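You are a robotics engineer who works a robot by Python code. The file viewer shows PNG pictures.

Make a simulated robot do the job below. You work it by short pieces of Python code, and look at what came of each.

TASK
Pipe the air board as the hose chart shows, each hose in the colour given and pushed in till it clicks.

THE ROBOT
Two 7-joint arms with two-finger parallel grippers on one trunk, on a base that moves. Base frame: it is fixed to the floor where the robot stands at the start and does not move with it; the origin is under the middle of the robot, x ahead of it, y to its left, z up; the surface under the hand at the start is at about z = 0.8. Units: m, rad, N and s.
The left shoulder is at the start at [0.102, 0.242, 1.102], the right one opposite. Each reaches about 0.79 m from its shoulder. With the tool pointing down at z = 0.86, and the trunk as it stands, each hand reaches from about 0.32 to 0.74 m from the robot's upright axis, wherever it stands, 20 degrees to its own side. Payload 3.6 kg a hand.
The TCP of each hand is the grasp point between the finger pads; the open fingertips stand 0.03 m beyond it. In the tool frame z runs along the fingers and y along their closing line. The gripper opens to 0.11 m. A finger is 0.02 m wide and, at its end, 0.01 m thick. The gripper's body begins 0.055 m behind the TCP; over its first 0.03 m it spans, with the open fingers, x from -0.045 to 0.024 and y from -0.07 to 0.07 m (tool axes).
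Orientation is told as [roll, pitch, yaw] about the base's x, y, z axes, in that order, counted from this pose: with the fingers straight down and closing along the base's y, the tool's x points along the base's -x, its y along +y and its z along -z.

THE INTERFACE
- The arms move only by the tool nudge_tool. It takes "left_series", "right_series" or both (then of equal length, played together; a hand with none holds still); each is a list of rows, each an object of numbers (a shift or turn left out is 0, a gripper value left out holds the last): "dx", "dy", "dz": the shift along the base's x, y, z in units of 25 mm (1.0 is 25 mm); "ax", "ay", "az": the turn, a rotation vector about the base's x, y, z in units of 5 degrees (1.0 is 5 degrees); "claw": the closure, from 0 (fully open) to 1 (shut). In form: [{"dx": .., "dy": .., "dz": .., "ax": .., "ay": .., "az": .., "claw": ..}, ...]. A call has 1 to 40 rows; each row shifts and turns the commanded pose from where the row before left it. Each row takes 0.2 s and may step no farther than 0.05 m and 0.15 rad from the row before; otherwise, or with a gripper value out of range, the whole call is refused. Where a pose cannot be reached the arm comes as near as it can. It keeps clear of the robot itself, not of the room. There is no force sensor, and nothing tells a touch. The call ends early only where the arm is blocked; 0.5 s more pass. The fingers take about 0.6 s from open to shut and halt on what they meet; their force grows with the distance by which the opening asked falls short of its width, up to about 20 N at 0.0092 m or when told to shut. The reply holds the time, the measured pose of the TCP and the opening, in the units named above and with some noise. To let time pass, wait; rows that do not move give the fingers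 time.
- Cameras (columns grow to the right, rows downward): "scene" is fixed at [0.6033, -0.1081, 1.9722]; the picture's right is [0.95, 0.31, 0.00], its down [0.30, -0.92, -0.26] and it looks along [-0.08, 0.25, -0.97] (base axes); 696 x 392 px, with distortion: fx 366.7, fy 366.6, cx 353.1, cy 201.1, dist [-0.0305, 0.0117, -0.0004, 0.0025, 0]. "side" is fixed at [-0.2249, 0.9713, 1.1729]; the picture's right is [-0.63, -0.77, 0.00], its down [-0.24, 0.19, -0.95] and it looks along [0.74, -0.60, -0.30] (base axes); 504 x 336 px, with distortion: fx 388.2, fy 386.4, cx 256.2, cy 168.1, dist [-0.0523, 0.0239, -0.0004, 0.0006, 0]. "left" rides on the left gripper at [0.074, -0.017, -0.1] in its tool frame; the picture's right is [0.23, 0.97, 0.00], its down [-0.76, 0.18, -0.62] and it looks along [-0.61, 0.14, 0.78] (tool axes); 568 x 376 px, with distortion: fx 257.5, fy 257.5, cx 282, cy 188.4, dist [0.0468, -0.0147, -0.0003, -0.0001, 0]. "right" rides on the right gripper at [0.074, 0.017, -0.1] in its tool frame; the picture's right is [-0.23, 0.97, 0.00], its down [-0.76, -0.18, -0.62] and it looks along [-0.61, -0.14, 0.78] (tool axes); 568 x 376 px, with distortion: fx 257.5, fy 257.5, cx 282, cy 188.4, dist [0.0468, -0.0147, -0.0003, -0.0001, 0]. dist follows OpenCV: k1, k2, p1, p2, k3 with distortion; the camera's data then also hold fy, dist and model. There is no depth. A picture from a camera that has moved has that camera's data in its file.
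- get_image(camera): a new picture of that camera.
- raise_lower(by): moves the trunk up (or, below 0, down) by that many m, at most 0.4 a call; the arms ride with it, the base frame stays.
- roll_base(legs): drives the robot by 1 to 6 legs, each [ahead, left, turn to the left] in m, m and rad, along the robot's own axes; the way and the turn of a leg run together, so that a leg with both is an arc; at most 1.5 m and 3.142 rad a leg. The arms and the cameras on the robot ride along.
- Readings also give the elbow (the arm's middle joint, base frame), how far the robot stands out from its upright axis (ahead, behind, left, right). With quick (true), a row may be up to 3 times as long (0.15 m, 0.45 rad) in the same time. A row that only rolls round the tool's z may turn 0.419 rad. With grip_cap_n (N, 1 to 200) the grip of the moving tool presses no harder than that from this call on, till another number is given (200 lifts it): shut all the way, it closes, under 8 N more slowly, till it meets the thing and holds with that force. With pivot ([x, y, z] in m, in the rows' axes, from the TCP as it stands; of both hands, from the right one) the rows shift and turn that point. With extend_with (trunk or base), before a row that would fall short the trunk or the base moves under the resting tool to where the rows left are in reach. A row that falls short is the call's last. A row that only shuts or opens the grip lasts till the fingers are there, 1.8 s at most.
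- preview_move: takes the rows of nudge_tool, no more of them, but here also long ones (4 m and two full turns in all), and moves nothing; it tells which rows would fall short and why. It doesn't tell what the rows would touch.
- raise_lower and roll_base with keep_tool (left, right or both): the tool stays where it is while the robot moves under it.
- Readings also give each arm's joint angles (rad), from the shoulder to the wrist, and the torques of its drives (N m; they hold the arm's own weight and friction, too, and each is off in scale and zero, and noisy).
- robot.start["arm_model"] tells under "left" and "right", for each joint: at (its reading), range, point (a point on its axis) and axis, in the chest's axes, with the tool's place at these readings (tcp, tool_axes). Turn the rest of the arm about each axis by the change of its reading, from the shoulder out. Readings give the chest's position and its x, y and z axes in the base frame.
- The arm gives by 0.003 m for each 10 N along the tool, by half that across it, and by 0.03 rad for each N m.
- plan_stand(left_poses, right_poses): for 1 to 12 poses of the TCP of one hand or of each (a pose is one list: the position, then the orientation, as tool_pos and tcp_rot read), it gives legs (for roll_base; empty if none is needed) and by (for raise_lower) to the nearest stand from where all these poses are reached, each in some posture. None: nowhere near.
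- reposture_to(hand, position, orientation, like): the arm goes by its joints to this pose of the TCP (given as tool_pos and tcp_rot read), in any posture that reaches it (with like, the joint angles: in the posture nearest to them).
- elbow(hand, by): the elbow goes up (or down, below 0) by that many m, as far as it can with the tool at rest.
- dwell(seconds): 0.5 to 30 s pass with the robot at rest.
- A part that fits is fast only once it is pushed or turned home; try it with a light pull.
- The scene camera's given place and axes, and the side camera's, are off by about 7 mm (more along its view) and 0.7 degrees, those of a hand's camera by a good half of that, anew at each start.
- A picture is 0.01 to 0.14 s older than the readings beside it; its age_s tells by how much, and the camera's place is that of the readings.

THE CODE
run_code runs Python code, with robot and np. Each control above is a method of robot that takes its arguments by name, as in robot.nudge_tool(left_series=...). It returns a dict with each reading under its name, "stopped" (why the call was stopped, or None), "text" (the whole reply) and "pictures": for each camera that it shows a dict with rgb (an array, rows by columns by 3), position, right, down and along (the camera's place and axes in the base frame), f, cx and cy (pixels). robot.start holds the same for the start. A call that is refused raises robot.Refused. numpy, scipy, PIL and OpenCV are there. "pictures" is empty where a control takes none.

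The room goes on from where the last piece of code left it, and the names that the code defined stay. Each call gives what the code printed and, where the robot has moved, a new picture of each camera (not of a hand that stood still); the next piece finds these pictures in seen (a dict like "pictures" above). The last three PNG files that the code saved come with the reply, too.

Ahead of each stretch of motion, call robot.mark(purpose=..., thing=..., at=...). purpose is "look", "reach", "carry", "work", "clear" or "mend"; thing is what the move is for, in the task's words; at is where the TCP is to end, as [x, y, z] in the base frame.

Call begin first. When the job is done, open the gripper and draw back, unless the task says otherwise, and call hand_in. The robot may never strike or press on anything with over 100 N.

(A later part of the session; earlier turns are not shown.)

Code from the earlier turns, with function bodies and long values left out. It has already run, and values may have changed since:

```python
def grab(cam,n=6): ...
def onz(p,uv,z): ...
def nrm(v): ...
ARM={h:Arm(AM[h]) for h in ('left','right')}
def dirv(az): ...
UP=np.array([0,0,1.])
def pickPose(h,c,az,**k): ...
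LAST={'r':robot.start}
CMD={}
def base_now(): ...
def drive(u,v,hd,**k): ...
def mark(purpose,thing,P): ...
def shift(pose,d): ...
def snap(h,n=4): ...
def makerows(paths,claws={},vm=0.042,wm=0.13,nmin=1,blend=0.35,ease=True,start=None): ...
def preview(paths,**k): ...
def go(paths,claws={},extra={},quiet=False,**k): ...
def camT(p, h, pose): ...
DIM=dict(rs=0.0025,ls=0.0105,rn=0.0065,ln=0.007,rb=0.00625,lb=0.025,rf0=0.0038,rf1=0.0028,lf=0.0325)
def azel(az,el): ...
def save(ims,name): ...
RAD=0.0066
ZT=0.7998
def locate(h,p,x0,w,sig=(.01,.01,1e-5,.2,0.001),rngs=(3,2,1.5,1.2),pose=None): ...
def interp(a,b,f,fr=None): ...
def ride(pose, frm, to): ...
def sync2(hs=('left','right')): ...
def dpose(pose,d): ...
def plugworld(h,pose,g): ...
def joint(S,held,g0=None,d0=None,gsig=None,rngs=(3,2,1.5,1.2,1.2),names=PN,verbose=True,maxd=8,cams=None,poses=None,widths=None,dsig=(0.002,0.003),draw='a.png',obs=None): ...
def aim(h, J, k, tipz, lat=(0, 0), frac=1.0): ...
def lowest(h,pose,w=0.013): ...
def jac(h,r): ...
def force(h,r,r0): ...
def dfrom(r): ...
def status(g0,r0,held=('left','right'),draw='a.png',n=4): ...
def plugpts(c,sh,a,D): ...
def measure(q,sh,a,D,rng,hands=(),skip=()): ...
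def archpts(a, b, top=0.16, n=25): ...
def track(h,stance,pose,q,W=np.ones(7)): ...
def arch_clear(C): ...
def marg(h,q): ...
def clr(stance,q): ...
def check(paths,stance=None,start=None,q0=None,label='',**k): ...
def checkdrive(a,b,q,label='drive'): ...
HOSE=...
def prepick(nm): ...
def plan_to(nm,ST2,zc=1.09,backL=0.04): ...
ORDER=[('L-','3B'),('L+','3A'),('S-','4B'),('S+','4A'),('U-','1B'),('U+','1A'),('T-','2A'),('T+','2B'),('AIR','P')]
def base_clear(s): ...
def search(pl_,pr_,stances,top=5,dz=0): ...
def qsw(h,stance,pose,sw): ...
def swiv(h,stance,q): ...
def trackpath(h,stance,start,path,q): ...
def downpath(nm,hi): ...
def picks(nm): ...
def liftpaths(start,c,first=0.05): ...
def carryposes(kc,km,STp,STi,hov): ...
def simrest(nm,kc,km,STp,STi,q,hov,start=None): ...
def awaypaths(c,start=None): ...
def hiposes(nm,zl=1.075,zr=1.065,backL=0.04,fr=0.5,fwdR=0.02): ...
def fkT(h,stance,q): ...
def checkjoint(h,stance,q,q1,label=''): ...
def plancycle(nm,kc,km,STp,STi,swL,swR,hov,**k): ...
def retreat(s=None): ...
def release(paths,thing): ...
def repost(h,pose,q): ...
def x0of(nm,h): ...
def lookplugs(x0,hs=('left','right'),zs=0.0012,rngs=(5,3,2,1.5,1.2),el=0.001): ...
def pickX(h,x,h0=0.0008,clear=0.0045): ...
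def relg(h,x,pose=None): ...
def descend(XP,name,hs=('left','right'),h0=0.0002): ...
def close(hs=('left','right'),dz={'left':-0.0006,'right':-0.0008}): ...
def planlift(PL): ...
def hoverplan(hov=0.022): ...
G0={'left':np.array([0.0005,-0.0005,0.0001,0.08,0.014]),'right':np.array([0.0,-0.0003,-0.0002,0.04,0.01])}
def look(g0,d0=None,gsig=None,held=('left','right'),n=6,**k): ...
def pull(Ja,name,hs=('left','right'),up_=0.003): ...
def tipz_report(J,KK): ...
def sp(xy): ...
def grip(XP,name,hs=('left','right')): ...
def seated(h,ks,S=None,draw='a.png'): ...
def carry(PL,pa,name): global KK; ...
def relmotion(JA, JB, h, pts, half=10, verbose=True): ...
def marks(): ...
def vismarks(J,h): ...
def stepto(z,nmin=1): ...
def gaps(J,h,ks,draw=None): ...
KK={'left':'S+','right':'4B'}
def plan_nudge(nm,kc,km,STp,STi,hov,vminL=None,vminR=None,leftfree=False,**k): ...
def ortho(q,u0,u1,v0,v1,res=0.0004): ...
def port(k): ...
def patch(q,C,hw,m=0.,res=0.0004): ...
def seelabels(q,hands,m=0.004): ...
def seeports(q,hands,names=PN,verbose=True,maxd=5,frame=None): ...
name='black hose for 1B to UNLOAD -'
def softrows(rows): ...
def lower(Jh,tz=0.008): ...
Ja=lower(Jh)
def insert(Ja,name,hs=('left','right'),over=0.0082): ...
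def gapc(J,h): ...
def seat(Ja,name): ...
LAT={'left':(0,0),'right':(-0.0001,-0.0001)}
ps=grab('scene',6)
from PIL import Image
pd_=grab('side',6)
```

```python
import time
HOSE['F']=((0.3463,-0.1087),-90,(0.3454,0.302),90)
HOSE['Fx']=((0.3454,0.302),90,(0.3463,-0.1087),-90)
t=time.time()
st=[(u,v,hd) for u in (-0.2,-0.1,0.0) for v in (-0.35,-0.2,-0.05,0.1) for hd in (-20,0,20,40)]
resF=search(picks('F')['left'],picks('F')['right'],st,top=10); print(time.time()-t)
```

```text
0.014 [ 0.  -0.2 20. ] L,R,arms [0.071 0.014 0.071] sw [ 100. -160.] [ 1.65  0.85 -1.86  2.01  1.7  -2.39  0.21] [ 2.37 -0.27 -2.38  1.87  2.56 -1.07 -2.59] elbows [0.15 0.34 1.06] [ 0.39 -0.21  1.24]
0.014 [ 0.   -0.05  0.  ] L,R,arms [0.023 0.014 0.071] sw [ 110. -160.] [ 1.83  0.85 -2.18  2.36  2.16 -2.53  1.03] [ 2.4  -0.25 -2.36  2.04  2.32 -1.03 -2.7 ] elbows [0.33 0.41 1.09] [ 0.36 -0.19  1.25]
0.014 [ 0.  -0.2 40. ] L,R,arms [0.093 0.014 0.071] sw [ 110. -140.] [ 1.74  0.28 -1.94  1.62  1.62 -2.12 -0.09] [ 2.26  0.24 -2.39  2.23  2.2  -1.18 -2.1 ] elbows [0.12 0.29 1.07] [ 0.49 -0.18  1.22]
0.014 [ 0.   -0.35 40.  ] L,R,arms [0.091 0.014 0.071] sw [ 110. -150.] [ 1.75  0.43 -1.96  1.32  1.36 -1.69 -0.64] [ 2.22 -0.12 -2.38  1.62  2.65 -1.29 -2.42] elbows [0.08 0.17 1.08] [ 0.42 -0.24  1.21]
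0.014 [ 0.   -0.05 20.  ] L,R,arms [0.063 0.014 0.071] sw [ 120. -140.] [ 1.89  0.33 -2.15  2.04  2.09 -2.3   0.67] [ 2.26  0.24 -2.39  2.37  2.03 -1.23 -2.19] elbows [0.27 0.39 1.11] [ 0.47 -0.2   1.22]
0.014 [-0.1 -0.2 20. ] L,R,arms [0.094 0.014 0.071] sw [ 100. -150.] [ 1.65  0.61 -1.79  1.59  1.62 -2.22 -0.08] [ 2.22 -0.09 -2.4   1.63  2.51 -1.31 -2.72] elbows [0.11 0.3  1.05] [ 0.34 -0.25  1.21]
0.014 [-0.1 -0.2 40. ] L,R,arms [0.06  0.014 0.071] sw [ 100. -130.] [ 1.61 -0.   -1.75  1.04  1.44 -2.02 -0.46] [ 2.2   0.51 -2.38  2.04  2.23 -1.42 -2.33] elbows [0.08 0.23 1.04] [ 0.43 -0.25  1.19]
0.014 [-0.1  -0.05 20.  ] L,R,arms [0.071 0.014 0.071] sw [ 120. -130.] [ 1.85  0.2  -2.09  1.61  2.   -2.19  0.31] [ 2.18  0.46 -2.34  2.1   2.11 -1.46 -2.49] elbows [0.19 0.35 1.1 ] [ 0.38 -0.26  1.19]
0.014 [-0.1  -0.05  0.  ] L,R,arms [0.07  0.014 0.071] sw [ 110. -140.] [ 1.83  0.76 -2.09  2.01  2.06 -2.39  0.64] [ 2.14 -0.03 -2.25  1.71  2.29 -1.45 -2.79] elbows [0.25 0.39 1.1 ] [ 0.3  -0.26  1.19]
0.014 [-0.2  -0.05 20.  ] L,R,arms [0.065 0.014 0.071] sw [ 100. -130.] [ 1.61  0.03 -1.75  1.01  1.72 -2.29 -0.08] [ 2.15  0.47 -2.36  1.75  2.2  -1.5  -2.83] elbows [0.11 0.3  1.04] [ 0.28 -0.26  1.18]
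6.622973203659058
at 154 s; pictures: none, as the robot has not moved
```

```python
b=base_now(); q0={h:np.array(LAST['r'][h+'_joint angles']) for h in ARM}
print({h:(q0[h].round(2),round(swiv(h,b,q0[h]))) for h in ARM}); print(ARM['left'].lim.round(2).T, ARM['right'].lim.round(2).T)
def preF():
    n,an,f,af=HOSE['F']; return {'left':shift(pickPose('left',f,af),-0.02*dirv(af)+0.06*UP),'right':shift(pickPose('right',n,an),0.06*UP)}
def planF(STp,STi,kc,km,hov,zl=1.0,zr=0.97,dvl=0.0,dul=0.0,dur=-0.02,frl=1.0,frr=0.85):
    b=base_now(); pre=preF(); pk=picks('F'); rt=retreat()
    hi={'left':(np.r_[pre['left'][0][:2]+[dul,dvl],zl],interp(ride(CMD['left'],b,STp),pre['left'],0,frl)[1]),
        'right':(np.r_[pre['right'][0][:2]+[dur,0],zr],interp(ride(CMD['right'],b,STp),pre['right'],0,frr)[1])}
    c={h:ride(hi[h],STp,b) for h in ARM}; print({h:c[h][0].round(3) for h in ARM})
    away={'left':[rt['left'][0],interp(shift(CMD['left'],(0.0,0.08,0.085)),c['left'],0.0,0.12),c['left']],
          'right':[rt['right'][0],interp(shift(CMD['right'],(-0.07,-0.01,0.045)),c['right'],0,0.08),c['right']]}
    q=check(away,label='away'); print([round(swiv(h,b,q[h])) for h in ARM],{h:q[h].round(2) for h in ARM}); checkdrive(b,STp,q)
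    dp={h:[interp(hi[h],pre[h],0.5,0.6),pre[h]] for h in ARM}
    q=check({h:dp[h]+[pk[h]] for h in ARM},stance=STp,start=hi,q0=q,label='down'); print([round(swiv(h,STp,q[h])) for h in ARM],{h:q[h].round(2) for h in ARM})
    return dict(nm='F',kc=kc,km=km,STp=STp,STi=STi,hov=hov,hi=hi,c=c,dp=dp,pre=pre,away=away,q=q)
for STp in [(-0.1,-0.05,20),(-0.12,0.0,15),(-0.12,0.05,20),(-0.15,0.0,10)]:
    print('==',STp); PL=planF(STp,(-0.08,0.17,-21),'U+','1A',0.15,dvl=0.04,dul=0.0,frl=0.8)
```

```text
{'left': (array([ 1.54,  0.38, -1.36,  0.96,  2.2 , -1.08, -0.57]), 79), 'right': (array([ 1.52,  0.08, -1.92,  1.91,  0.44, -1.82, -0.75]), -101)}
[[-1.15 -0.4  -2.57  0.03 -2.86 -2.86 -3.  ]
 [ 2.97  2.57  2.57  2.51  2.86  2.86  3.  ]] [[-1.15 -0.4  -2.57  0.03 -2.86 -2.86 -3.  ]
 [ 2.97  2.57  2.57  2.51  2.86  2.86  3.  ]]
== (-0.1, -0.05, 20)
{'left': array([0.489, 0.109, 1.   ]), 'right': array([ 0.207, -0.186,  0.97 ])}
away 15 rows; arms,chart,archL,archR,torso,mL,mR [0.091 0.123 0.    0.01  0.014 0.538 0.027] at [ 0  0  0  0  3 14  7] end [0.168 0.298 0.039 0.178 0.118 0.538 0.178]
[117, -102] {'left': array([ 2.24,  0.45, -1.93,  1.74,  2.32, -2.11,  0.14]), 'right': array([ 2.13,  0.83, -1.71,  2.34,  2.42, -2.  , -2.1 ])}
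drive [0.168 0.296 0.039 0.075 0.118 0.538 0.178]
down 6 rows; arms,chart,archL,archR,torso,mL,mR [0.058 0.37  0.101 0.014 0.123 0.408 0.202] at [3 4 4 5 0 5 0] end [0.071 0.371 0.102 0.014 0.161 0.408 0.411]
[125, -103] {'left': array([ 1.9 ,  0.17, -2.16,  1.61,  2.01, -2.1 ,  0.27]), 'right': array([ 1.78,  0.67, -1.86,  2.1 ,  2.16, -2.04, -2.23])}
== (-0.12, 0.0, 15)
{'left': array([0.476, 0.107, 1.   ]), 'right': array([ 0.221, -0.212,  0.97 ])}
away 15 rows; arms,chart,archL,archR,torso,mL,mR [0.091 0.123 0.    0.01  0.016 0.468 0.037] at [ 0  0  0  0  2 14  7] end [0.169 0.306 0.037 0.17  0.146 0.468 0.229]
[120, -102] {'left': array([ 2.27,  0.42, -1.95,  1.74,  2.39, -2.12,  0.23]), 'right': array([ 2.17,  0.87, -1.77,  2.28,  2.37, -1.97, -2.3 ])}
drive [0.169 0.305 0.037 0.076 0.146 0.468 0.229]
down 6 rows; arms,chart,archL,archR,torso,mL,mR [0.058 0.37  0.101 0.014 0.151 0.386 0.253] at [3 4 4 5 0 5 0] end [0.071 0.371 0.102 0.014 0.187 0.386 0.458]
[127, -105] {'left': array([ 1.92,  0.13, -2.18,  1.58,  2.1 , -2.11,  0.35]), 'right': array([ 1.83,  0.69, -1.91,  2.06,  2.11, -1.99, -2.42])}
== (-0.12, 0.05, 20)
{'left': array([0.438, 0.021, 1.   ]), 'right': array([ 0.157, -0.275,  0.97 ])}
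row 5 right no ik
row 6 right no ik
row 7 right no ik
row 8 right no ik
row 9 right no ik
row 10 right no ik
away 15 rows; arms,chart,archL,archR,torso,mL,mR [ 0.091  0.123 -0.016  0.01   0.014  0.42   0.   ] at [ 0  0 12  0  3 14 11] end [ 0.168  0.345 -0.003  0.223  0.168  0.42   0.09 ]
[127, -91] {'left': array([ 2.26,  0.16, -1.93,  1.59,  2.44, -2.08,  0.24]), 'right': array([ 2.19,  1.22, -1.76,  2.42,  2.43, -2.11, -2.34])}
drive [ 0.168  0.335 -0.003  0.075  0.168  0.42   0.09 ]
down 6 rows; arms,chart,archL,archR,torso,mL,mR [0.058 0.37  0.101 0.014 0.172 0.234 0.108] at [3 4 4 5 0 3 0] end [0.071 0.371 0.102 0.014 0.203 0.253 0.291]
[132, -100] {'left': array([ 1.91, -0.15, -2.19,  1.39,  2.19, -2.09,  0.3 ]), 'right': array([ 1.79,  1.02, -1.9 ,  2.22,  2.05, -2.04, -2.45])}
== (-0.15, 0.0, 10)
{'left': array([0.501, 0.14 , 1.   ]), 'right': array([ 0.275, -0.2  ,  0.97 ])}
away 15 rows; arms,chart,archL,archR,torso,mL,mR [0.092 0.123 0.001 0.01  0.017 0.472 0.109] at [ 0  0  0  0  2 14  6] end [0.169 0.277 0.064 0.125 0.172 0.472 0.419]
[116, -106] {'left': array([ 2.25,  0.5 , -1.96,  1.7 ,  2.39, -2.16,  0.2 ]), 'right': array([ 2.17,  0.72, -1.81,  2.09,  2.33, -1.91, -2.45])}
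drive [0.169 0.277 0.064 0.076 0.172 0.472 0.419]
down 6 rows; arms,chart,archL,archR,torso,mL,mR [0.058 0.37  0.101 0.014 0.177 0.401 0.406] at [3 4 4 5 0 5 5] end [0.071 0.371 0.102 0.014 0.215 0.401 0.406]
[124, -109] {'left': array([ 1.9 ,  0.22, -2.16,  1.55,  2.09, -2.13,  0.33]), 'right': array([ 1.86,  0.54, -1.93,  1.85,  2.12, -1.93, -2.6 ])}
at 154 s; pictures: none, as the robot has not moved
```

```python
for STp in [(-0.15,0.0,10),(-0.17,0.0,5),(-0.16,0.03,6),(-0.19,0.0,0)]:
    print('==',STp); PL=planF(STp,(-0.08,0.17,-21),'U+','1A',0.12,dvl=0.02,dul=0.0,frl=0.8)
    simrest('F','U+','1A',STp,PL['STi'],PL['q'],0.12)
```

```text
== (-0.15, 0.0, 10)
{'left': array([0.491, 0.123, 1.   ]), 'right': array([ 0.275, -0.2  ,  0.97 ])}
away 15 rows; arms,chart,archL,archR,torso,mL,mR [0.092 0.123 0.001 0.01  0.017 0.447 0.109] at [ 0  0  0  0  2 14  6] end [0.151 0.286 0.052 0.125 0.172 0.447 0.419]
[118, -106] {'left': array([ 2.26,  0.45, -1.97,  1.69,  2.41, -2.14,  0.23]), 'right': array([ 2.17,  0.72, -1.81,  2.09,  2.33, -1.91, -2.45])}
drive [0.151 0.286 0.052 0.076 0.172 0.447 0.419]
down 6 rows; arms,chart,archL,archR,torso,mL,mR [0.057 0.37  0.101 0.014 0.177 0.396 0.406] at [3 4 4 5 0 5 5] end [0.071 0.371 0.102 0.014 0.215 0.396 0.406]
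[124, -109] {'left': array([ 1.9 ,  0.22, -2.17,  1.55,  2.09, -2.12,  0.32]), 'right': array([ 1.86,  0.54, -1.93,  1.85,  2.12, -1.93, -2.6 ])}
lift 16 rows; arms,chart,archL,archR,torso,mL,mR [0.059 0.272 0.104 0.017 0.054 0.399 0.319] at [ 1 15  0  0 15  0 10] end [0.072 0.272 0.15  0.13  0.054 0.654 0.458]
drive [0.072 0.159 0.024 0.038 0.054 0.654 0.458]
ins 4 rows; arms,chart,archL,archR,torso,mL,mR [0.072 0.122 0.027 0.026 0.057 0.677 0.458] at [3 3 0 2 0 0 3] end [0.072 0.122 0.036 0.028 0.073 0.761 0.458]
ins sw [77, -103] [ 1.52  0.41 -1.32  1.03  2.1  -1.09 -0.5 ] [ 1.56  0.06 -1.94  1.91  0.53 -1.79 -0.76]
== (-0.17, 0.0, 5)
{'left': array([0.508, 0.164, 1.   ]), 'right': array([ 0.321, -0.176,  0.97 ])}
away 15 rows; arms,chart,archL,archR,torso,mL,mR [0.092 0.124 0.001 0.01  0.017 0.446 0.16 ] at [ 0  0  0  0  2 14  5] end [0.151 0.266 0.083 0.085 0.189 0.446 0.437]
[115, -110] {'left': array([ 2.26,  0.56, -1.98,  1.7 ,  2.42, -2.18,  0.23]), 'right': array([ 2.16,  0.57, -1.82,  1.93,  2.31, -1.87, -2.57])}
drive [0.151 0.266 0.083 0.07  0.189 0.446 0.437]
down 6 rows; arms,chart,archL,archR,torso,mL,mR [0.057 0.37  0.101 0.014 0.194 0.404 0.268] at [3 4 4 5 0 4 5] end [0.071 0.371 0.102 0.014 0.227 0.405 0.268]
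[122, -111] {'left': array([ 1.89,  0.34, -2.16,  1.57,  2.08, -2.15,  0.33]), 'right': array([ 1.86,  0.38, -1.94,  1.66,  2.13, -1.9 , -2.73])}
lift 17 rows; arms,chart,archL,archR,torso,mL,mR [0.058 0.267 0.095 0.017 0.054 0.405 0.279] at [ 1 16 16  0 16  0  0] end [0.072 0.267 0.095 0.148 0.054 0.659 0.458]
drive [0.072 0.159 0.024 0.038 0.054 0.659 0.458]
ins 4 rows; arms,chart,archL,archR,torso,mL,mR [0.072 0.122 0.027 0.026 0.057 0.682 0.451] at [3 3 0 2 0 0 3] end [0.072 0.122 0.036 0.028 0.073 0.765 0.451]
ins sw [77, -104] [ 1.51  0.41 -1.31  1.03  2.1  -1.1  -0.5 ] [ 1.58  0.05 -1.95  1.91  0.54 -1.79 -0.74]
== (-0.16, 0.03, 6)
{'left': array([0.486, 0.131, 1.   ]), 'right': array([ 0.293, -0.205,  0.97 ])}
away 15 rows; arms,chart,archL,archR,torso,mL,mR [0.092 0.124 0.001 0.01  0.017 0.407 0.126] at [ 0  0  0  0  2 14  5] end [0.151 0.288 0.058 0.109 0.188 0.407 0.429]
[119, -108] {'left': array([ 2.27,  0.46, -1.99,  1.71,  2.46, -2.15,  0.29]), 'right': array([ 2.19,  0.69, -1.84,  2.03,  2.3 , -1.87, -2.57])}
drive [0.151 0.288 0.058 0.076 0.188 0.407 0.429]
down 6 rows; arms,chart,archL,archR,torso,mL,mR [0.057 0.37  0.101 0.014 0.192 0.381 0.282] at [3 4 4 5 0 5 5] end [0.071 0.371 0.102 0.014 0.23  0.381 0.282]
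[125, -110] {'left': array([ 1.91,  0.23, -2.18,  1.56,  2.14, -2.13,  0.38]), 'right': array([ 1.88,  0.5 , -1.96,  1.78,  2.1 , -1.89, -2.72])}
lift 17 rows; arms,chart,archL,archR,torso,mL,mR [0.058 0.27  0.104 0.017 0.054 0.384 0.293] at [ 1 16  0  0 16  0  0] end [0.072 0.27  0.135 0.152 0.054 0.656 0.458]
drive [0.072 0.159 0.024 0.038 0.054 0.656 0.458]
ins 4 rows; arms,chart,archL,archR,torso,mL,mR [0.072 0.122 0.027 0.026 0.057 0.679 0.452] at [3 3 0 2 0 0 3] end [0.072 0.122 0.036 0.028 0.073 0.762 0.452]
ins sw [77, -104] [ 1.51  0.41 -1.32  1.03  2.1  -1.09 -0.5 ] [ 1.58  0.05 -1.95  1.91  0.54 -1.79 -0.74]
== (-0.19, 0.0, 0)
{'left': array([0.522, 0.208, 1.   ]), 'right': array([ 0.365, -0.147,  0.97 ])}
away 16 rows; arms,chart,archL,archR,torso,mL,mR [0.091 0.123 0.    0.009 0.018 0.445 0.203] at [ 0  0  0  0  2 15  5] end [0.152 0.249 0.121 0.048 0.203 0.445 0.325]
[111, -113] {'left': array([ 2.26,  0.67, -1.99,  1.71,  2.42, -2.23,  0.23]), 'right': array([ 2.14,  0.41, -1.82,  1.74,  2.3 , -1.84, -2.68])}
drive [0.152 0.249 0.121 0.048 0.203 0.445 0.325]
down 6 rows; arms,chart,archL,archR,torso,mL,mR [0.057 0.37  0.101 0.014 0.205 0.408 0.126] at [3 4 4 5 0 3 5] end [0.071 0.371 0.102 0.014 0.219 0.418 0.126]
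[119, -113] {'left': array([ 1.88,  0.46, -2.15,  1.58,  2.06, -2.17,  0.34]), 'right': array([ 1.85,  0.21, -1.94,  1.45,  2.15, -1.88, -2.88])}
lift 17 rows; arms,chart,archL,archR,torso,mL,mR [0.058 0.268 0.039 0.017 0.055 0.414 0.139] at [ 1 16 16  0 16  0  0] end [0.072 0.268 0.039 0.129 0.055 0.663 0.459]
drive [0.072 0.159 0.024 0.038 0.055 0.663 0.459]
ins 4 rows; arms,chart,archL,archR,torso,mL,mR [0.072 0.122 0.027 0.026 0.057 0.686 0.445] at [3 3 0 2 0 0 3] end [0.072 0.122 0.036 0.028 0.073 0.77  0.445]
ins sw [76, -106] [ 1.51  0.41 -1.31  1.03  2.09 -1.1  -0.49] [ 1.6   0.04 -1.97  1.91  0.55 -1.79 -0.72]
at 154 s; pictures: none, as the robot has not moved
```

```python
PL=planF((-0.16,0.0,8),(-0.08,0.17,-21),'U+','1A',0.12,dvl=0.02,dul=0.0,frl=0.8)
rows,poses=makerows(PL['away'],vm=0.035); q=dict(q0)
for j in range(len(rows['left'])):
    for h in ARM: q[h]=track(h,b,poses[h][j],q[h])
    print(j,poses['left'][j][0].round(3),poses['right'][j][0].round(3),np.round(clr(b,q),3))
preview(PL['away'])
```

```text
{'left': array([0.5  , 0.138, 1.   ]), 'right': array([ 0.295, -0.192,  0.97 ])}
away 15 rows; arms,chart,archL,archR,torso,mL,mR [0.092 0.123 0.001 0.01  0.017 0.448 0.133] at [ 0  0  0  0  2 14  5] end [0.151 0.276 0.062 0.108 0.18  0.448 0.492]
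[117, -108] {'left': array([ 2.25,  0.49, -1.97,  1.69,  2.41, -2.16,  0.23]), 'right': array([ 2.17,  0.66, -1.82,  2.02,  2.32, -1.89, -2.5 ])}
drive [0.151 0.276 0.062 0.074 0.18  0.448 0.492]
down 6 rows; arms,chart,archL,archR,torso,mL,mR [0.057 0.37  0.101 0.014 0.185 0.401 0.344] at [3 4 4 5 0 5 5] end [0.071 0.371 0.102 0.014 0.224 0.401 0.344]
[123, -110] {'left': array([ 1.9 ,  0.27, -2.16,  1.55,  2.08, -2.13,  0.32]), 'right': array([ 1.86,  0.47, -1.94,  1.77,  2.12, -1.91, -2.66])}
0 [ 0.596 -0.04   0.888] [0.4   0.038 0.874] [ 0.088  0.122 -0.002  0.007  0.056  0.667  0.509]
1 [ 0.596 -0.017  0.912] [0.378 0.035 0.886] [0.112 0.131 0.022 0.028 0.035 0.655 0.425]
2 [0.596 0.006 0.937] [0.362 0.032 0.9  ] [0.135 0.14  0.039 0.046 0.022 0.635 0.335]
3 [0.591 0.026 0.955] [0.349 0.018 0.912] [0.153 0.152 0.045 0.061 0.018 0.626 0.239]
4 [0.583 0.039 0.963] [0.342 0.001 0.919] [0.164 0.164 0.049 0.074 0.026 0.63  0.178]
5 [0.576 0.05  0.968] [ 0.336 -0.017  0.925] [0.175 0.175 0.052 0.088 0.038 0.631 0.144]
6 [0.568 0.06  0.973] [ 0.332 -0.036  0.93 ] [0.182 0.186 0.054 0.098 0.052 0.629 0.132]
7 [0.56  0.069 0.976] [ 0.327 -0.054  0.935] [0.178 0.197 0.057 0.095 0.067 0.623 0.139]
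8 [0.552 0.079 0.979] [ 0.323 -0.072  0.94 ] [0.175 0.208 0.06  0.095 0.083 0.612 0.163]
9 [0.544 0.088 0.982] [ 0.319 -0.091  0.944] [0.174 0.219 0.061 0.099 0.099 0.596 0.199]
10 [0.536 0.097 0.986] [ 0.314 -0.109  0.949] [0.173 0.229 0.06  0.106 0.116 0.576 0.244]
11 [0.528 0.106 0.989] [ 0.31  -0.128  0.954] [0.169 0.24  0.06  0.112 0.133 0.552 0.296]
12 [0.52  0.115 0.992] [ 0.306 -0.146  0.958] [0.163 0.251 0.06  0.114 0.149 0.525 0.351]
13 [0.512 0.124 0.995] [ 0.302 -0.164  0.963] [0.158 0.261 0.061 0.112 0.165 0.496 0.408]
14 [0.504 0.133 0.998] [ 0.297 -0.183  0.968] [0.153 0.271 0.062 0.11  0.175 0.464 0.465]
15 [0.5   0.138 1.   ] [ 0.295 -0.192  0.97 ] [0.151 0.276 0.062 0.108 0.18  0.448 0.492]
15 rows every row is in reach
at 154 s; pictures: scene, side
```

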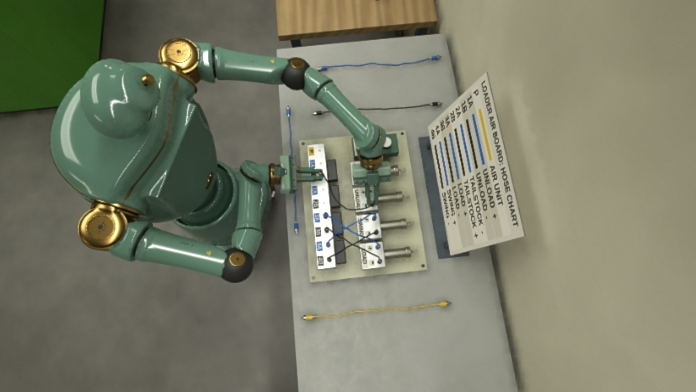

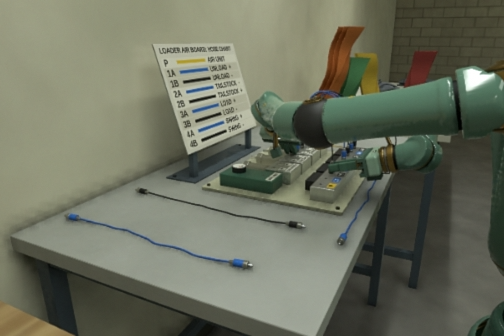

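```python
r=release(PL['away'],name)
if not r['stopped'] and 'short' not in r['text']:
    q={h:np.array(r[h+'_joint angles']) for h in ARM}; print({h:q[h].round(2) for h in ARM}); checkdrive(base_now(),PL['STp'],q)
    name='blue hose for 1A to UNLOAD +'
    mark('reach',name,PL['pre']['right'][0]); drive(*PL['STp']); sync2()
    hi=dict(CMD); PL['dp']={h:[interp(hi[h],PL['pre'][h],0.5,0.6),PL['pre'][h]] for h in ARM}
    check(PL['dp']); preview(PL['dp'])
```

```text
t 158.7 base [ -0.081   0.132 -20.99 ] chest [-0.0487, 0.09, 1.1086]
  left [0.4992 0.136  1.0015]  rd-cmd [-0.7 -1.9  1.5] cam-cmd [-0.7 -1.7  1.3] rot [-0.12  0.01 -0.16] w 0.0331 q [ 2.24  0.49 -1.96  1.68  2.4  -2.17  0.23]
  right [ 0.2952 -0.1922  0.9727]  rd-cmd [-0.1 -0.2  2.7] cam-cmd [1.4 0.6 1.6] rot [ 0.5  -0.2   0.09] w 0.0331 q [ 2.17  0.65 -1.82  2.01  2.32 -1.88 -2.51]
{'left': array([ 2.24,  0.49, -1.96,  1.68,  2.4 , -2.17,  0.23]), 'right': array([ 2.17,  0.65, -1.82,  2.01,  2.32, -1.88, -2.51])}
drive [0.149 0.274 0.06  0.073 0.181 0.457 0.49 ]
t 160.8 base [-0.162  0.003  8.23 ] chest [-0.0766, -0.0243, 1.1088]
  left [0.3467 0.2849 1.0011]  rd-cmd [ 0.5 -0.9 -0.4] cam-cmd [0. 0. 0.] rot [0. 0. 0.] w 0.0331 q [ 2.24  0.49 -1.96  1.68  2.4  -2.17  0.23]
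  right [ 0.3249 -0.0998  0.9719]  rd-cmd [-0.6  1.   0.8] cam-cmd [0. 0. 0.] rot [0. 0. 0.] w 0.0331 q [ 2.17  0.65 -1.82  2.01  2.32 -1.88 -2.51]
 4 rows; arms,chart,archL,archR,torso,mL,mR [0.053 0.372 0.105 0.022 0.187 0.418 0.354] at [3 3 3 3 0 3 3] end [0.053 0.372 0.105 0.022 0.218 0.418 0.354]
4 rows every row is in reach
at 161 s; pictures: scene, right, left, side
```

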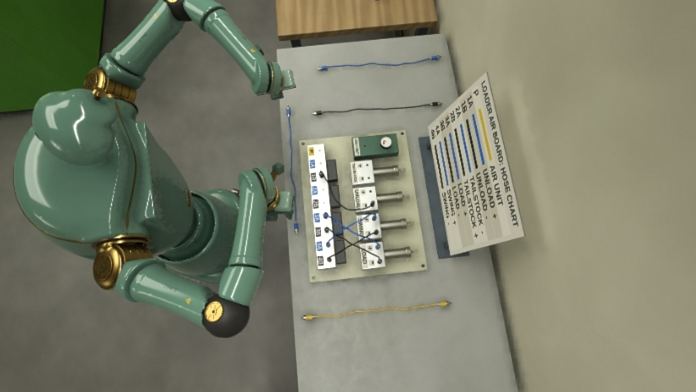

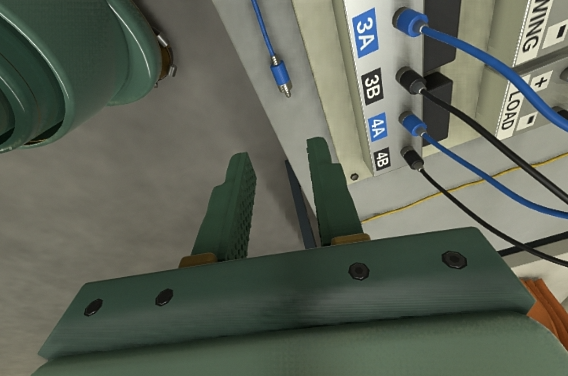

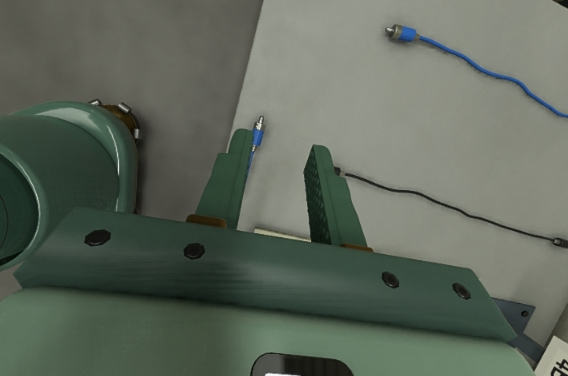

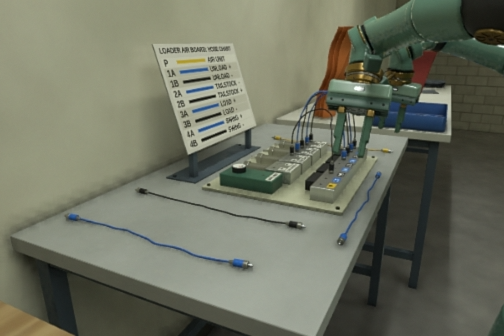

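```python
S={c:snap(c,6) for c in ARM}
Image.fromarray(np.clip(S['right']['rgb'],0,255).astype(np.uint8)[0:200,330:500]).resize((850,1000),Image.LANCZOS).save('b.png')
r=go({h:PL['dp'][h] for h in ARM})
XP=lookplugs({h:x0of('F',h) for h in ARM})
```

```text
t 162.7 base [-0.162  0.003  8.23 ] chest [-0.0769, -0.0232, 1.1072]
  left [0.345  0.2663 0.8888]  rd-cmd [-0.4  0.1 -0.3] cam-cmd [ 0.4 -0.3  0.4] rot [-0.01 -0.03  0.08] w 0.0331 q [ 2.04  0.22 -2.16  1.59  2.26 -2.19  0.35]
  right [ 0.3465 -0.1023  0.8932]  rd-cmd [ 0.2 -0.8  0.8] cam-cmd [ 2.  -0.7 -0.6] rot [-0.08  0.04 -0.05] w 0.0331 q [ 2.    0.48 -1.92  1.8   2.29 -1.99 -2.64]
left plug [0.3439 0.3185 0.8076] [90.1 -0. ] sd [0.1  0.22 0.76 5.57 1.  ] (np.float64(11.521272984466718), 93)
right plug [ 0.3441 -0.1245  0.8069] [-90.3  -0. ] sd [0.14 0.49 0.61 5.74 1.  ] (np.float64(6.591827233561256), 87)
at 163 s; pictures: scene, right, left, side, b.png, a.png
```

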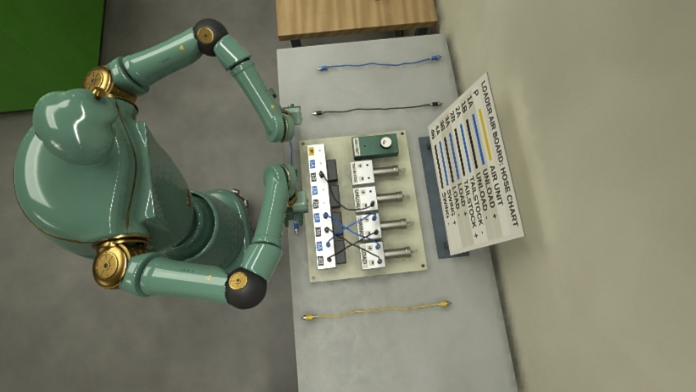

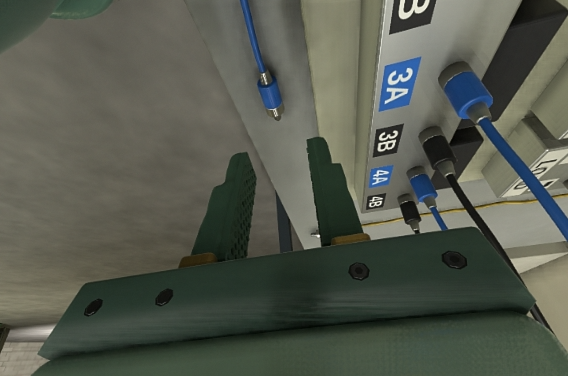

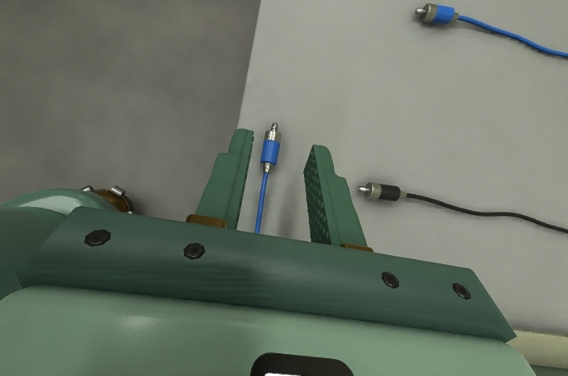

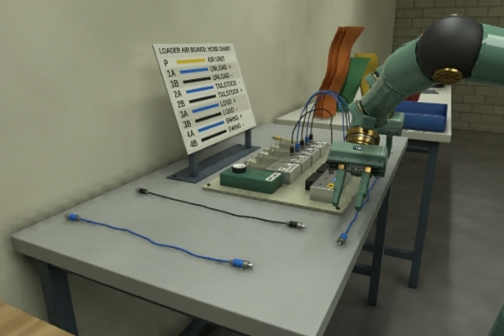

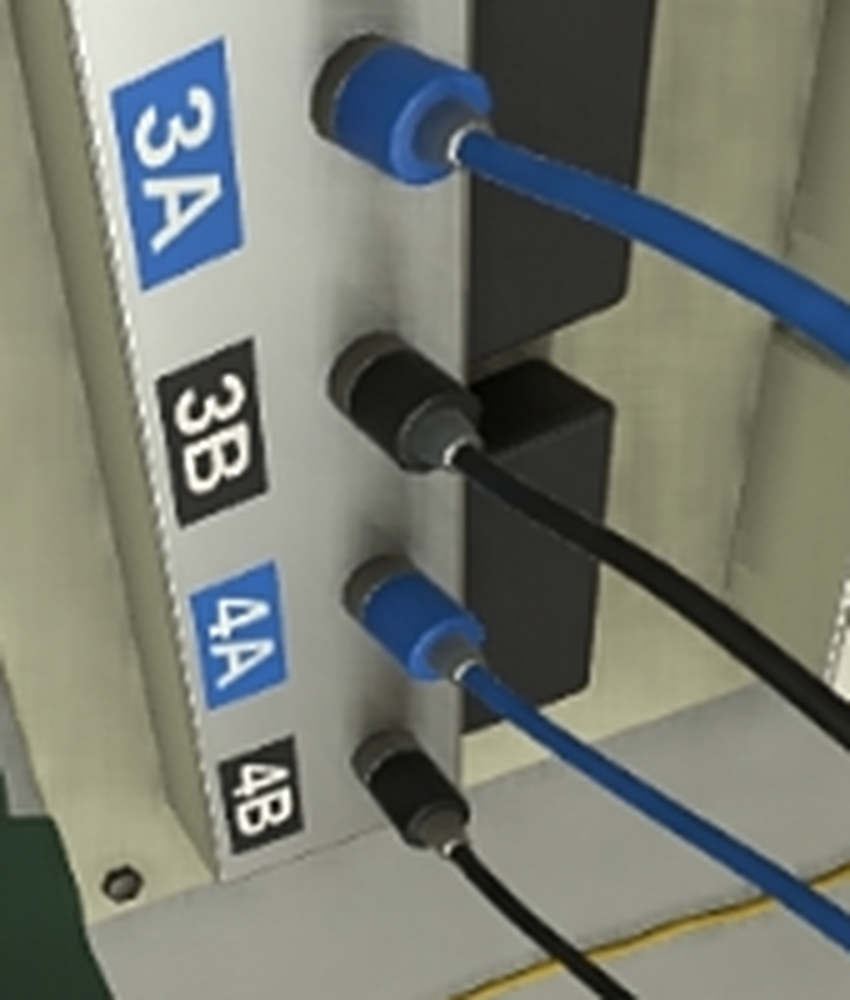

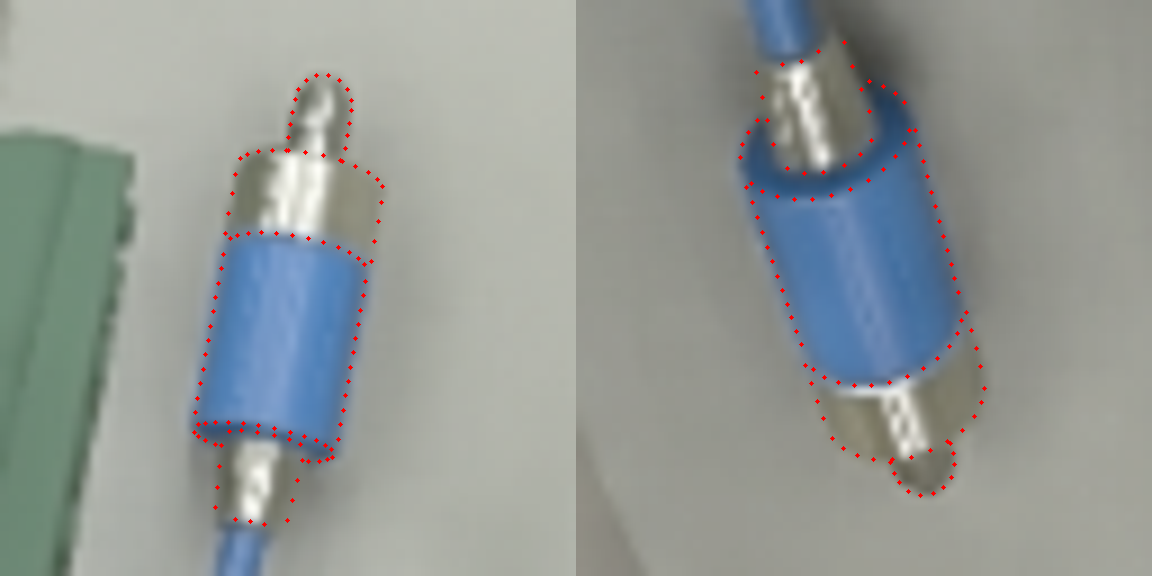

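```python
qr=camT(snap('right',2),'right',CMD['right'])
for uv in [(303,2),(310,80),(315,125)]: print(onz(qr,np.array([uv],float),ZT)[0].round(4))
print(ZT,RAD)
edge=onz(qr,np.array([(310,80)],float),ZT)[0][0]
if edge>0.3441+0.029:
    XP['left'][2]-=0.0007
    XP2,ok=grip(XP,name)
    PL['STi']=(-0.08,0.172,-21); pa=planlift(PL)
```

```text
[ 0.375  -0.0641  0.7998]
[ 0.373  -0.1121  0.7998]
[ 0.3719 -0.1561  0.7998]
0.7998 0.0066
at 163 s; pictures: none, as the robot has not moved
```

```python
def descend(XP,name,hs=('left','right'),h0=0.0002,claws={}):
    g={h:pickX(h,XP[h],h0) for h in hs}; mark('reach',name,g[hs[-1]][0])
    r=go({h:[shift(g[h],UP*0.02-(0.004*azel(XP[h][3],0) if h=='left' else 0)),g[h]] for h in hs},claws=claws,vm=0.02)
    X2={}; ims=[]
    for h in hs:
        X2[h],im=locate(h,snap(h,4),XP[h],r[h+'_grip_width'],sig=(.003,.003,.002,.05,.001),rngs=(4,3,2,1.5,1.2)); ims.append(im); gg=relg(h,X2[h]); print('  in-hand a,n,y',(gg[:3]*1000).round(2),np.degrees(gg[3:]).round(1))
    save(ims,'a.png'); return X2
def grip(XP,name,hs=('left','right'),claws={}):
    X2=descend(XP,name,hs,claws=claws)
    ok=all(abs(relg(h,X2[h])[0])<0.0018 and abs(relg(h,X2[h])[2])<0.0025 and relg(h,X2[h])[1]>-0.003 for h in hs)
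    if ok: close(hs)
    else: print('NOT CLOSED')
    return X2,ok
XP['left'][2]-=0.0007
XP2,ok=grip(XP,name,claws={'right':0.77})
PL['STi']=(-0.08,0.172,-21); pa=planlift(PL)
```

```text
t 164.4 base [-0.162  0.003  8.23 ] chest [-0.0768, -0.0233, 1.1071]
  left [0.3428 0.2865 0.8291]  rd-cmd [-1.2  0.8  0.3] cam-cmd [-0.7  0.8  0.4] rot [ 0.03 -0.02  0.11] w 0.0331 q [ 1.88  0.27 -2.16  1.55  2.08 -2.14  0.33]
  right [ 0.3449 -0.0999  0.8331]  rd-cmd [0.7 0.5 1. ] cam-cmd [ 1.8 -1.   0.1] rot [-0.18  0.06 -0.14] w 0.0251 q [ 1.85  0.46 -1.93  1.76  2.13 -1.92 -2.65]
left plug [0.3444 0.3171 0.8073] [90.4 -0. ] sd [0.09 0.15 0.56 4.73 1.  ] (np.float64(10.199268235098906), 90)
  in-hand a,n,y [-0.97  1.2   0.54] [-0.  -0.3]
right plug [ 0.344  -0.1254  0.8057] [-90.3  -0. ] sd [0.19 0.71 0.51 7.52 1.  ] (np.float64(6.038282572922246), 63)
  in-hand a,n,y [ 1.3  -0.42 -0.16] [-0. -0.]
t 165.2 base [-0.162  0.003  8.23 ] chest [-0.0771, -0.0235, 1.1072]
  left [0.3432 0.2863 0.8291]  rd-cmd [-0.7  0.6  0.9] cam-cmd [-0.3  0.6  1. ] rot [ 0.08 -0.03  0.1 ] w 0.0125 q [ 1.88  0.27 -2.15  1.54  2.08 -2.14  0.33]
  right [ 0.3448 -0.1     0.8316]  rd-cmd [0.5 0.4 0.3] cam-cmd [ 1.5 -1.5 -0.2] rot [-0.27  0.11 -0.22] w 0.013 q [ 1.85  0.46 -1.93  1.75  2.13 -1.92 -2.65]
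lift 16 rows; arms,chart,archL,archR,torso,mL,mR [0.057 0.276 0.104 0.019 0.055 0.416 0.34 ] at [ 1 15  0  0 15  0 11] end [0.072 0.276 0.13  0.145 0.055 0.669 0.454]
drive [0.072 0.159 0.024 0.038 0.055 0.669 0.454]
ins 4 rows; arms,chart,archL,archR,torso,mL,mR [0.072 0.122 0.027 0.026 0.058 0.692 0.465] at [3 3 0 2 0 0 3] end [0.072 0.122 0.036 0.028 0.074 0.776 0.465]
ins sw [76, -103] [ 1.51  0.4  -1.3   1.03  2.09 -1.1  -0.49] [ 1.56  0.06 -1.94  1.91  0.53 -1.78 -0.76]
16 rows every row is in reach
at 165 s; pictures: scene, right, left, side, a.png
```

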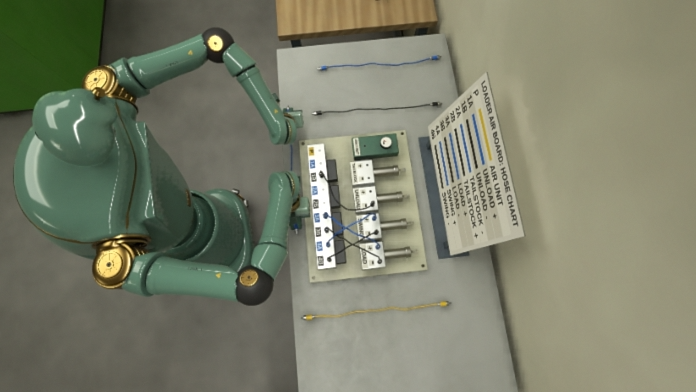

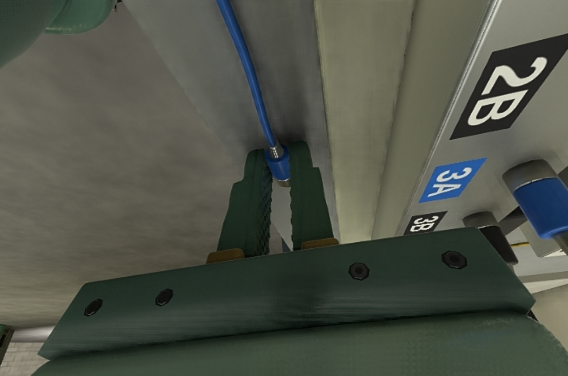

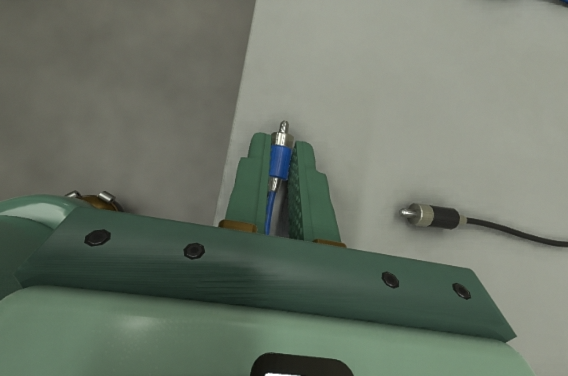

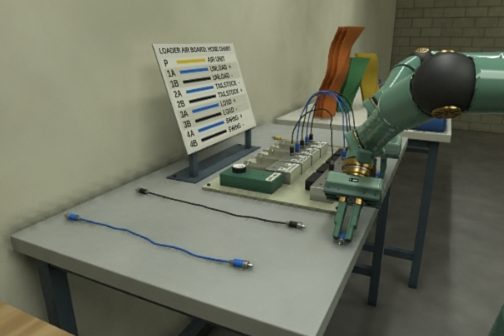

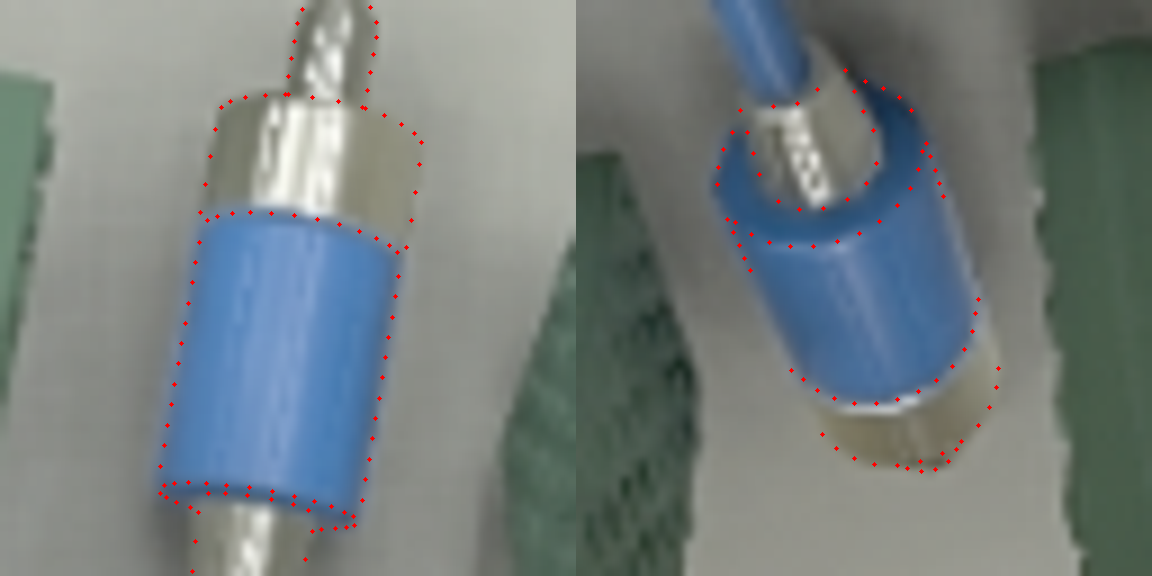

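```python
rows,poses=makerows(pa)
for j in range(0,len(rows['left']),2):
    pl_,al_=plugworld('left',poses['left'][j],G0['left'])[:2]; pr_,ar_=plugworld('right',poses['right'][j],G0['right'])[:2]
    ch=pl_-pr_; print(j,pl_.round(3),pr_.round(3),'chord',np.linalg.norm(ch).round(3),'angles',np.degrees([np.arccos(al_@nrm(ch)),np.arccos(-ar_@nrm(ch))]).round(0),al_.round(2),ar_.round(2))
Jh=carry(PL,pa,name)
```

```text
0 [0.344 0.316 0.826] [ 0.344 -0.121  0.826] chord 0.437 angles [3. 2.] [0.01 1.   0.05] [ 0.   -1.    0.04]
2 [0.361 0.297 0.869] [ 0.342 -0.085  0.869] chord 0.382 angles [9. 7.] [-0.03  0.99 -0.13] [-0.08 -0.99 -0.12]
4 [0.383 0.277 0.887] [ 0.34  -0.045  0.887] chord 0.325 angles [23. 20.] [-0.07  0.94 -0.34] [-0.17 -0.93 -0.33]
6 [0.406 0.257 0.905] [ 0.339 -0.005  0.906] chord 0.27 angles [38. 32.] [-0.1   0.84 -0.54] [-0.22 -0.82 -0.53]
8 [0.431 0.235 0.921] [0.339 0.037 0.922] chord 0.218 angles [54. 45.] [-0.11  0.7  -0.71] [-0.23 -0.67 -0.71]
10 [0.459 0.211 0.933] [0.338 0.082 0.935] chord 0.177 angles [71. 60.] [-0.1   0.52 -0.85] [-0.21 -0.49 -0.85]
12 [0.488 0.187 0.945] [0.338 0.128 0.947] chord 0.161 angles [86. 76.] [-0.07  0.32 -0.95] [-0.15 -0.29 -0.95]
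14 [0.517 0.165 0.958] [0.338 0.172 0.96 ] chord 0.179 angles [91. 87.] [-0.03  0.1  -0.99] [-0.06 -0.08 -1.  ]
t 168.9 base [-0.162  0.003  8.23 ] chest [-0.077, -0.0232, 1.1069]
  left [0.5138 0.178  0.997 ]  rd-cmd [ 0.5 -0.3  1.3] cam-cmd [1.5 0.4 1.4] rot [-0.2  -0.2  -0.14] w 0.0125 q [ 1.71  0.44 -1.29  1.09  2.19 -1.29 -0.3 ]
  right [0.3167 0.1712 0.9881]  rd-cmd [0.7 1.3 1. ] cam-cmd [ 0.2  1.4 -2.4] rot [-0.05  0.07  0.05] w 0.013 q [ 1.75  0.08 -1.7   2.04  0.85 -1.9  -0.86]
t 171.0 base [ -0.078   0.169 -20.532] chest [-0.0586, 0.1277, 1.108]
  left [0.5987 0.0025 0.9953]  rd-cmd [-0.8 -1.  -0.2] cam-cmd [0. 0. 0.] rot [0. 0. 0.] w 0.0125 q [ 1.71  0.44 -1.29  1.09  2.19 -1.29 -0.3 ]
  right [0.4214 0.0898 0.9867]  rd-cmd [-1.5 -0.7  1.4] cam-cmd [0. 0. 0.] rot [0. 0. 0.] w 0.013 q [ 1.75  0.08 -1.7   2.04  0.86 -1.9  -0.86]
 4 rows; arms,chart,archL,archR,torso,mL,mR [0.072 0.129 0.033 0.026 0.057 0.687 0.471] at [2 3 0 3 0 0 3] end [0.072 0.129 0.034 0.026 0.068 0.768 0.471]
4 rows every row is in reach
left tip [ 0.5996 -0.0181  0.9531] sd [1.67 0.66 0.98] axis [ 0.012  0.044 -0.999] | g a,n,y [-0.1  -0.69 -0.08] pitch,yaw [2.7 0.7] sd [0.27 0.73 0.13] [1.3 0.4]
right tip [0.4476 0.091  0.9503] sd [0.54 0.36 0.84] axis [-0.02  -0.007 -1.   ] | g a,n,y [ 1.8   0.15 -0.01] pitch,yaw [0.9 0.4] sd [0.78 0.57 0.16] [0.8 0.5]
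  left d [ 0.1  1.1 -0.4  0.1  0.   0. ] ports [] rms 
  right d [ 0.1  0.7 -0.4 -1.7 -0.1  0.6] ports ['2A', '2B', 'T+', 'T-', 'U+', 'lT+', 'lT-', 'lU+', 'lU-', 'nT+', 'nT-', 'nU+', 'nU-', 'nS-'] rms 0.05
  edges {('left', 'left'): 47, ('right', 'left'): 17, ('right', 'right'): 30} cost 11.5
left tip - port [  4.63   9.25 109.72] gap 119.47 gap if centred 116.7
right tip - port [  3.01   6.54 106.91] gap 116.68 gap if centred 123.3
at 171 s; pictures: scene, right, left, side, a.png
```

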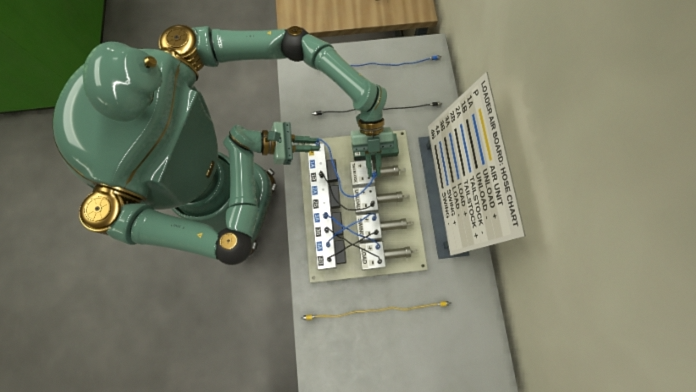

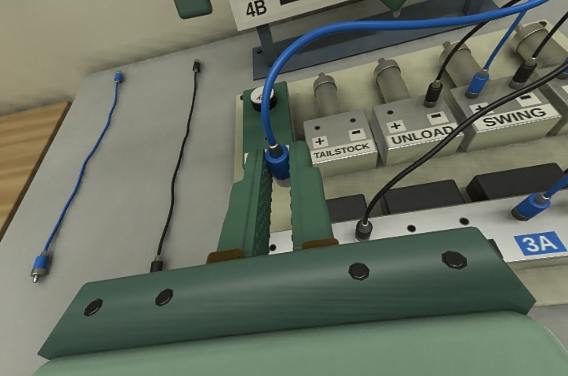

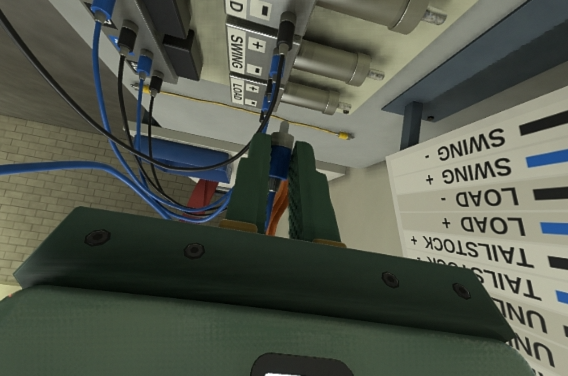

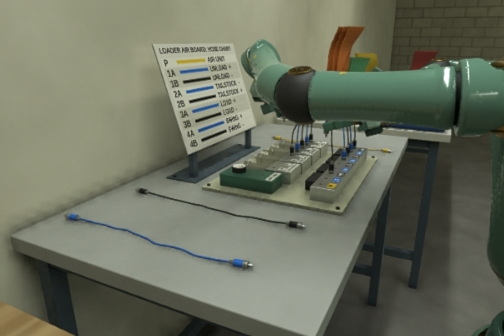

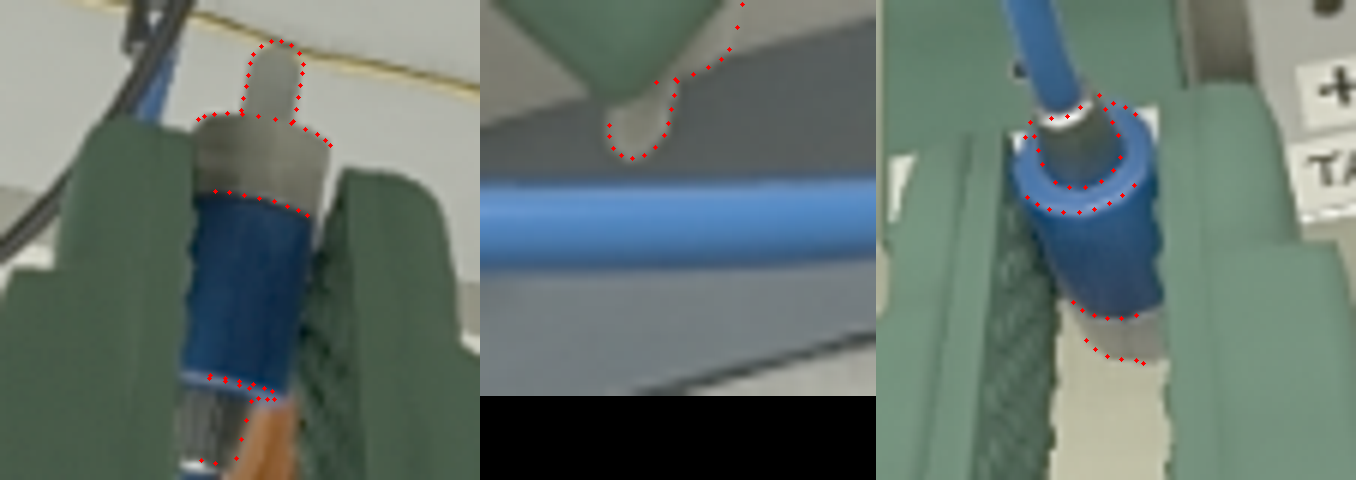

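```python
Ja=lower(Jh)
```

```text
t 172.7 base [ -0.078   0.169 -20.532] chest [-0.059, 0.1272, 1.1083]
  left [ 0.5953 -0.0042  0.8925]  rd-cmd [ 0.3  0.2 -0.1] cam-cmd [ 0.5 -0.5  0.5] rot [ 0.08 -0.23  0.01] w 0.0125 q [ 1.49  0.42 -1.24  1.06  2.08 -1.11 -0.48]
  right [0.4184 0.0847 0.8858]  rd-cmd [-0.1  1.3 -0.8] cam-cmd [-1.3 -0.5 -2.7] rot [-0.19 -0.1  -0.06] w 0.013 q [ 1.59  0.07 -1.92  1.95  0.55 -1.81 -0.76]
left tip [ 0.5964 -0.0265  0.851 ] sd [0.18 0.36 0.19] axis [ 0.007 -0.037 -0.999] | g a,n,y [-0.35 -0.45 -0.22] pitch,yaw [0.5 0.8] sd [0.19 0.52 0.14] [1.  0.4]
right tip [0.444  0.0849 0.8504] sd [0.48 0.32 0.71] axis [-0.003 -0.001 -1.   ] | g a,n,y [1.8  0.09 0.02] pitch,yaw [1.2 0.3] sd [0.71 0.54 0.15] [0.9 0.5]
  left d [ 1.4  2.7 -1.   1.7 -4.5  0. ] ports ['2B', 'T-', 'U+'] rms 0.02
  right d [-0.5  1.3 -1.4 -4.4 -2.4 -0.7] ports ['2A', '2B', 'AIR', 'T+', 'T-', 'l1B', 'l2A', 'lT+', 'lT-', 'lU-', 'lS+', 'nT+', 'nT-', 'nU-', 'nA1', 'nA2'] rms 0.06
  edges {('left', 'left'): 48, ('right', 'left'): 16, ('right', 'right'): 33} cost 10.3
left tip - port [1.43 0.89 7.6 ] gap 17.36 gap if centred 17.04
right tip - port [-0.62  0.45  6.98] gap 16.74 gap if centred 16.09
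at 173 s; pictures: scene, right, left, side, a.png
```

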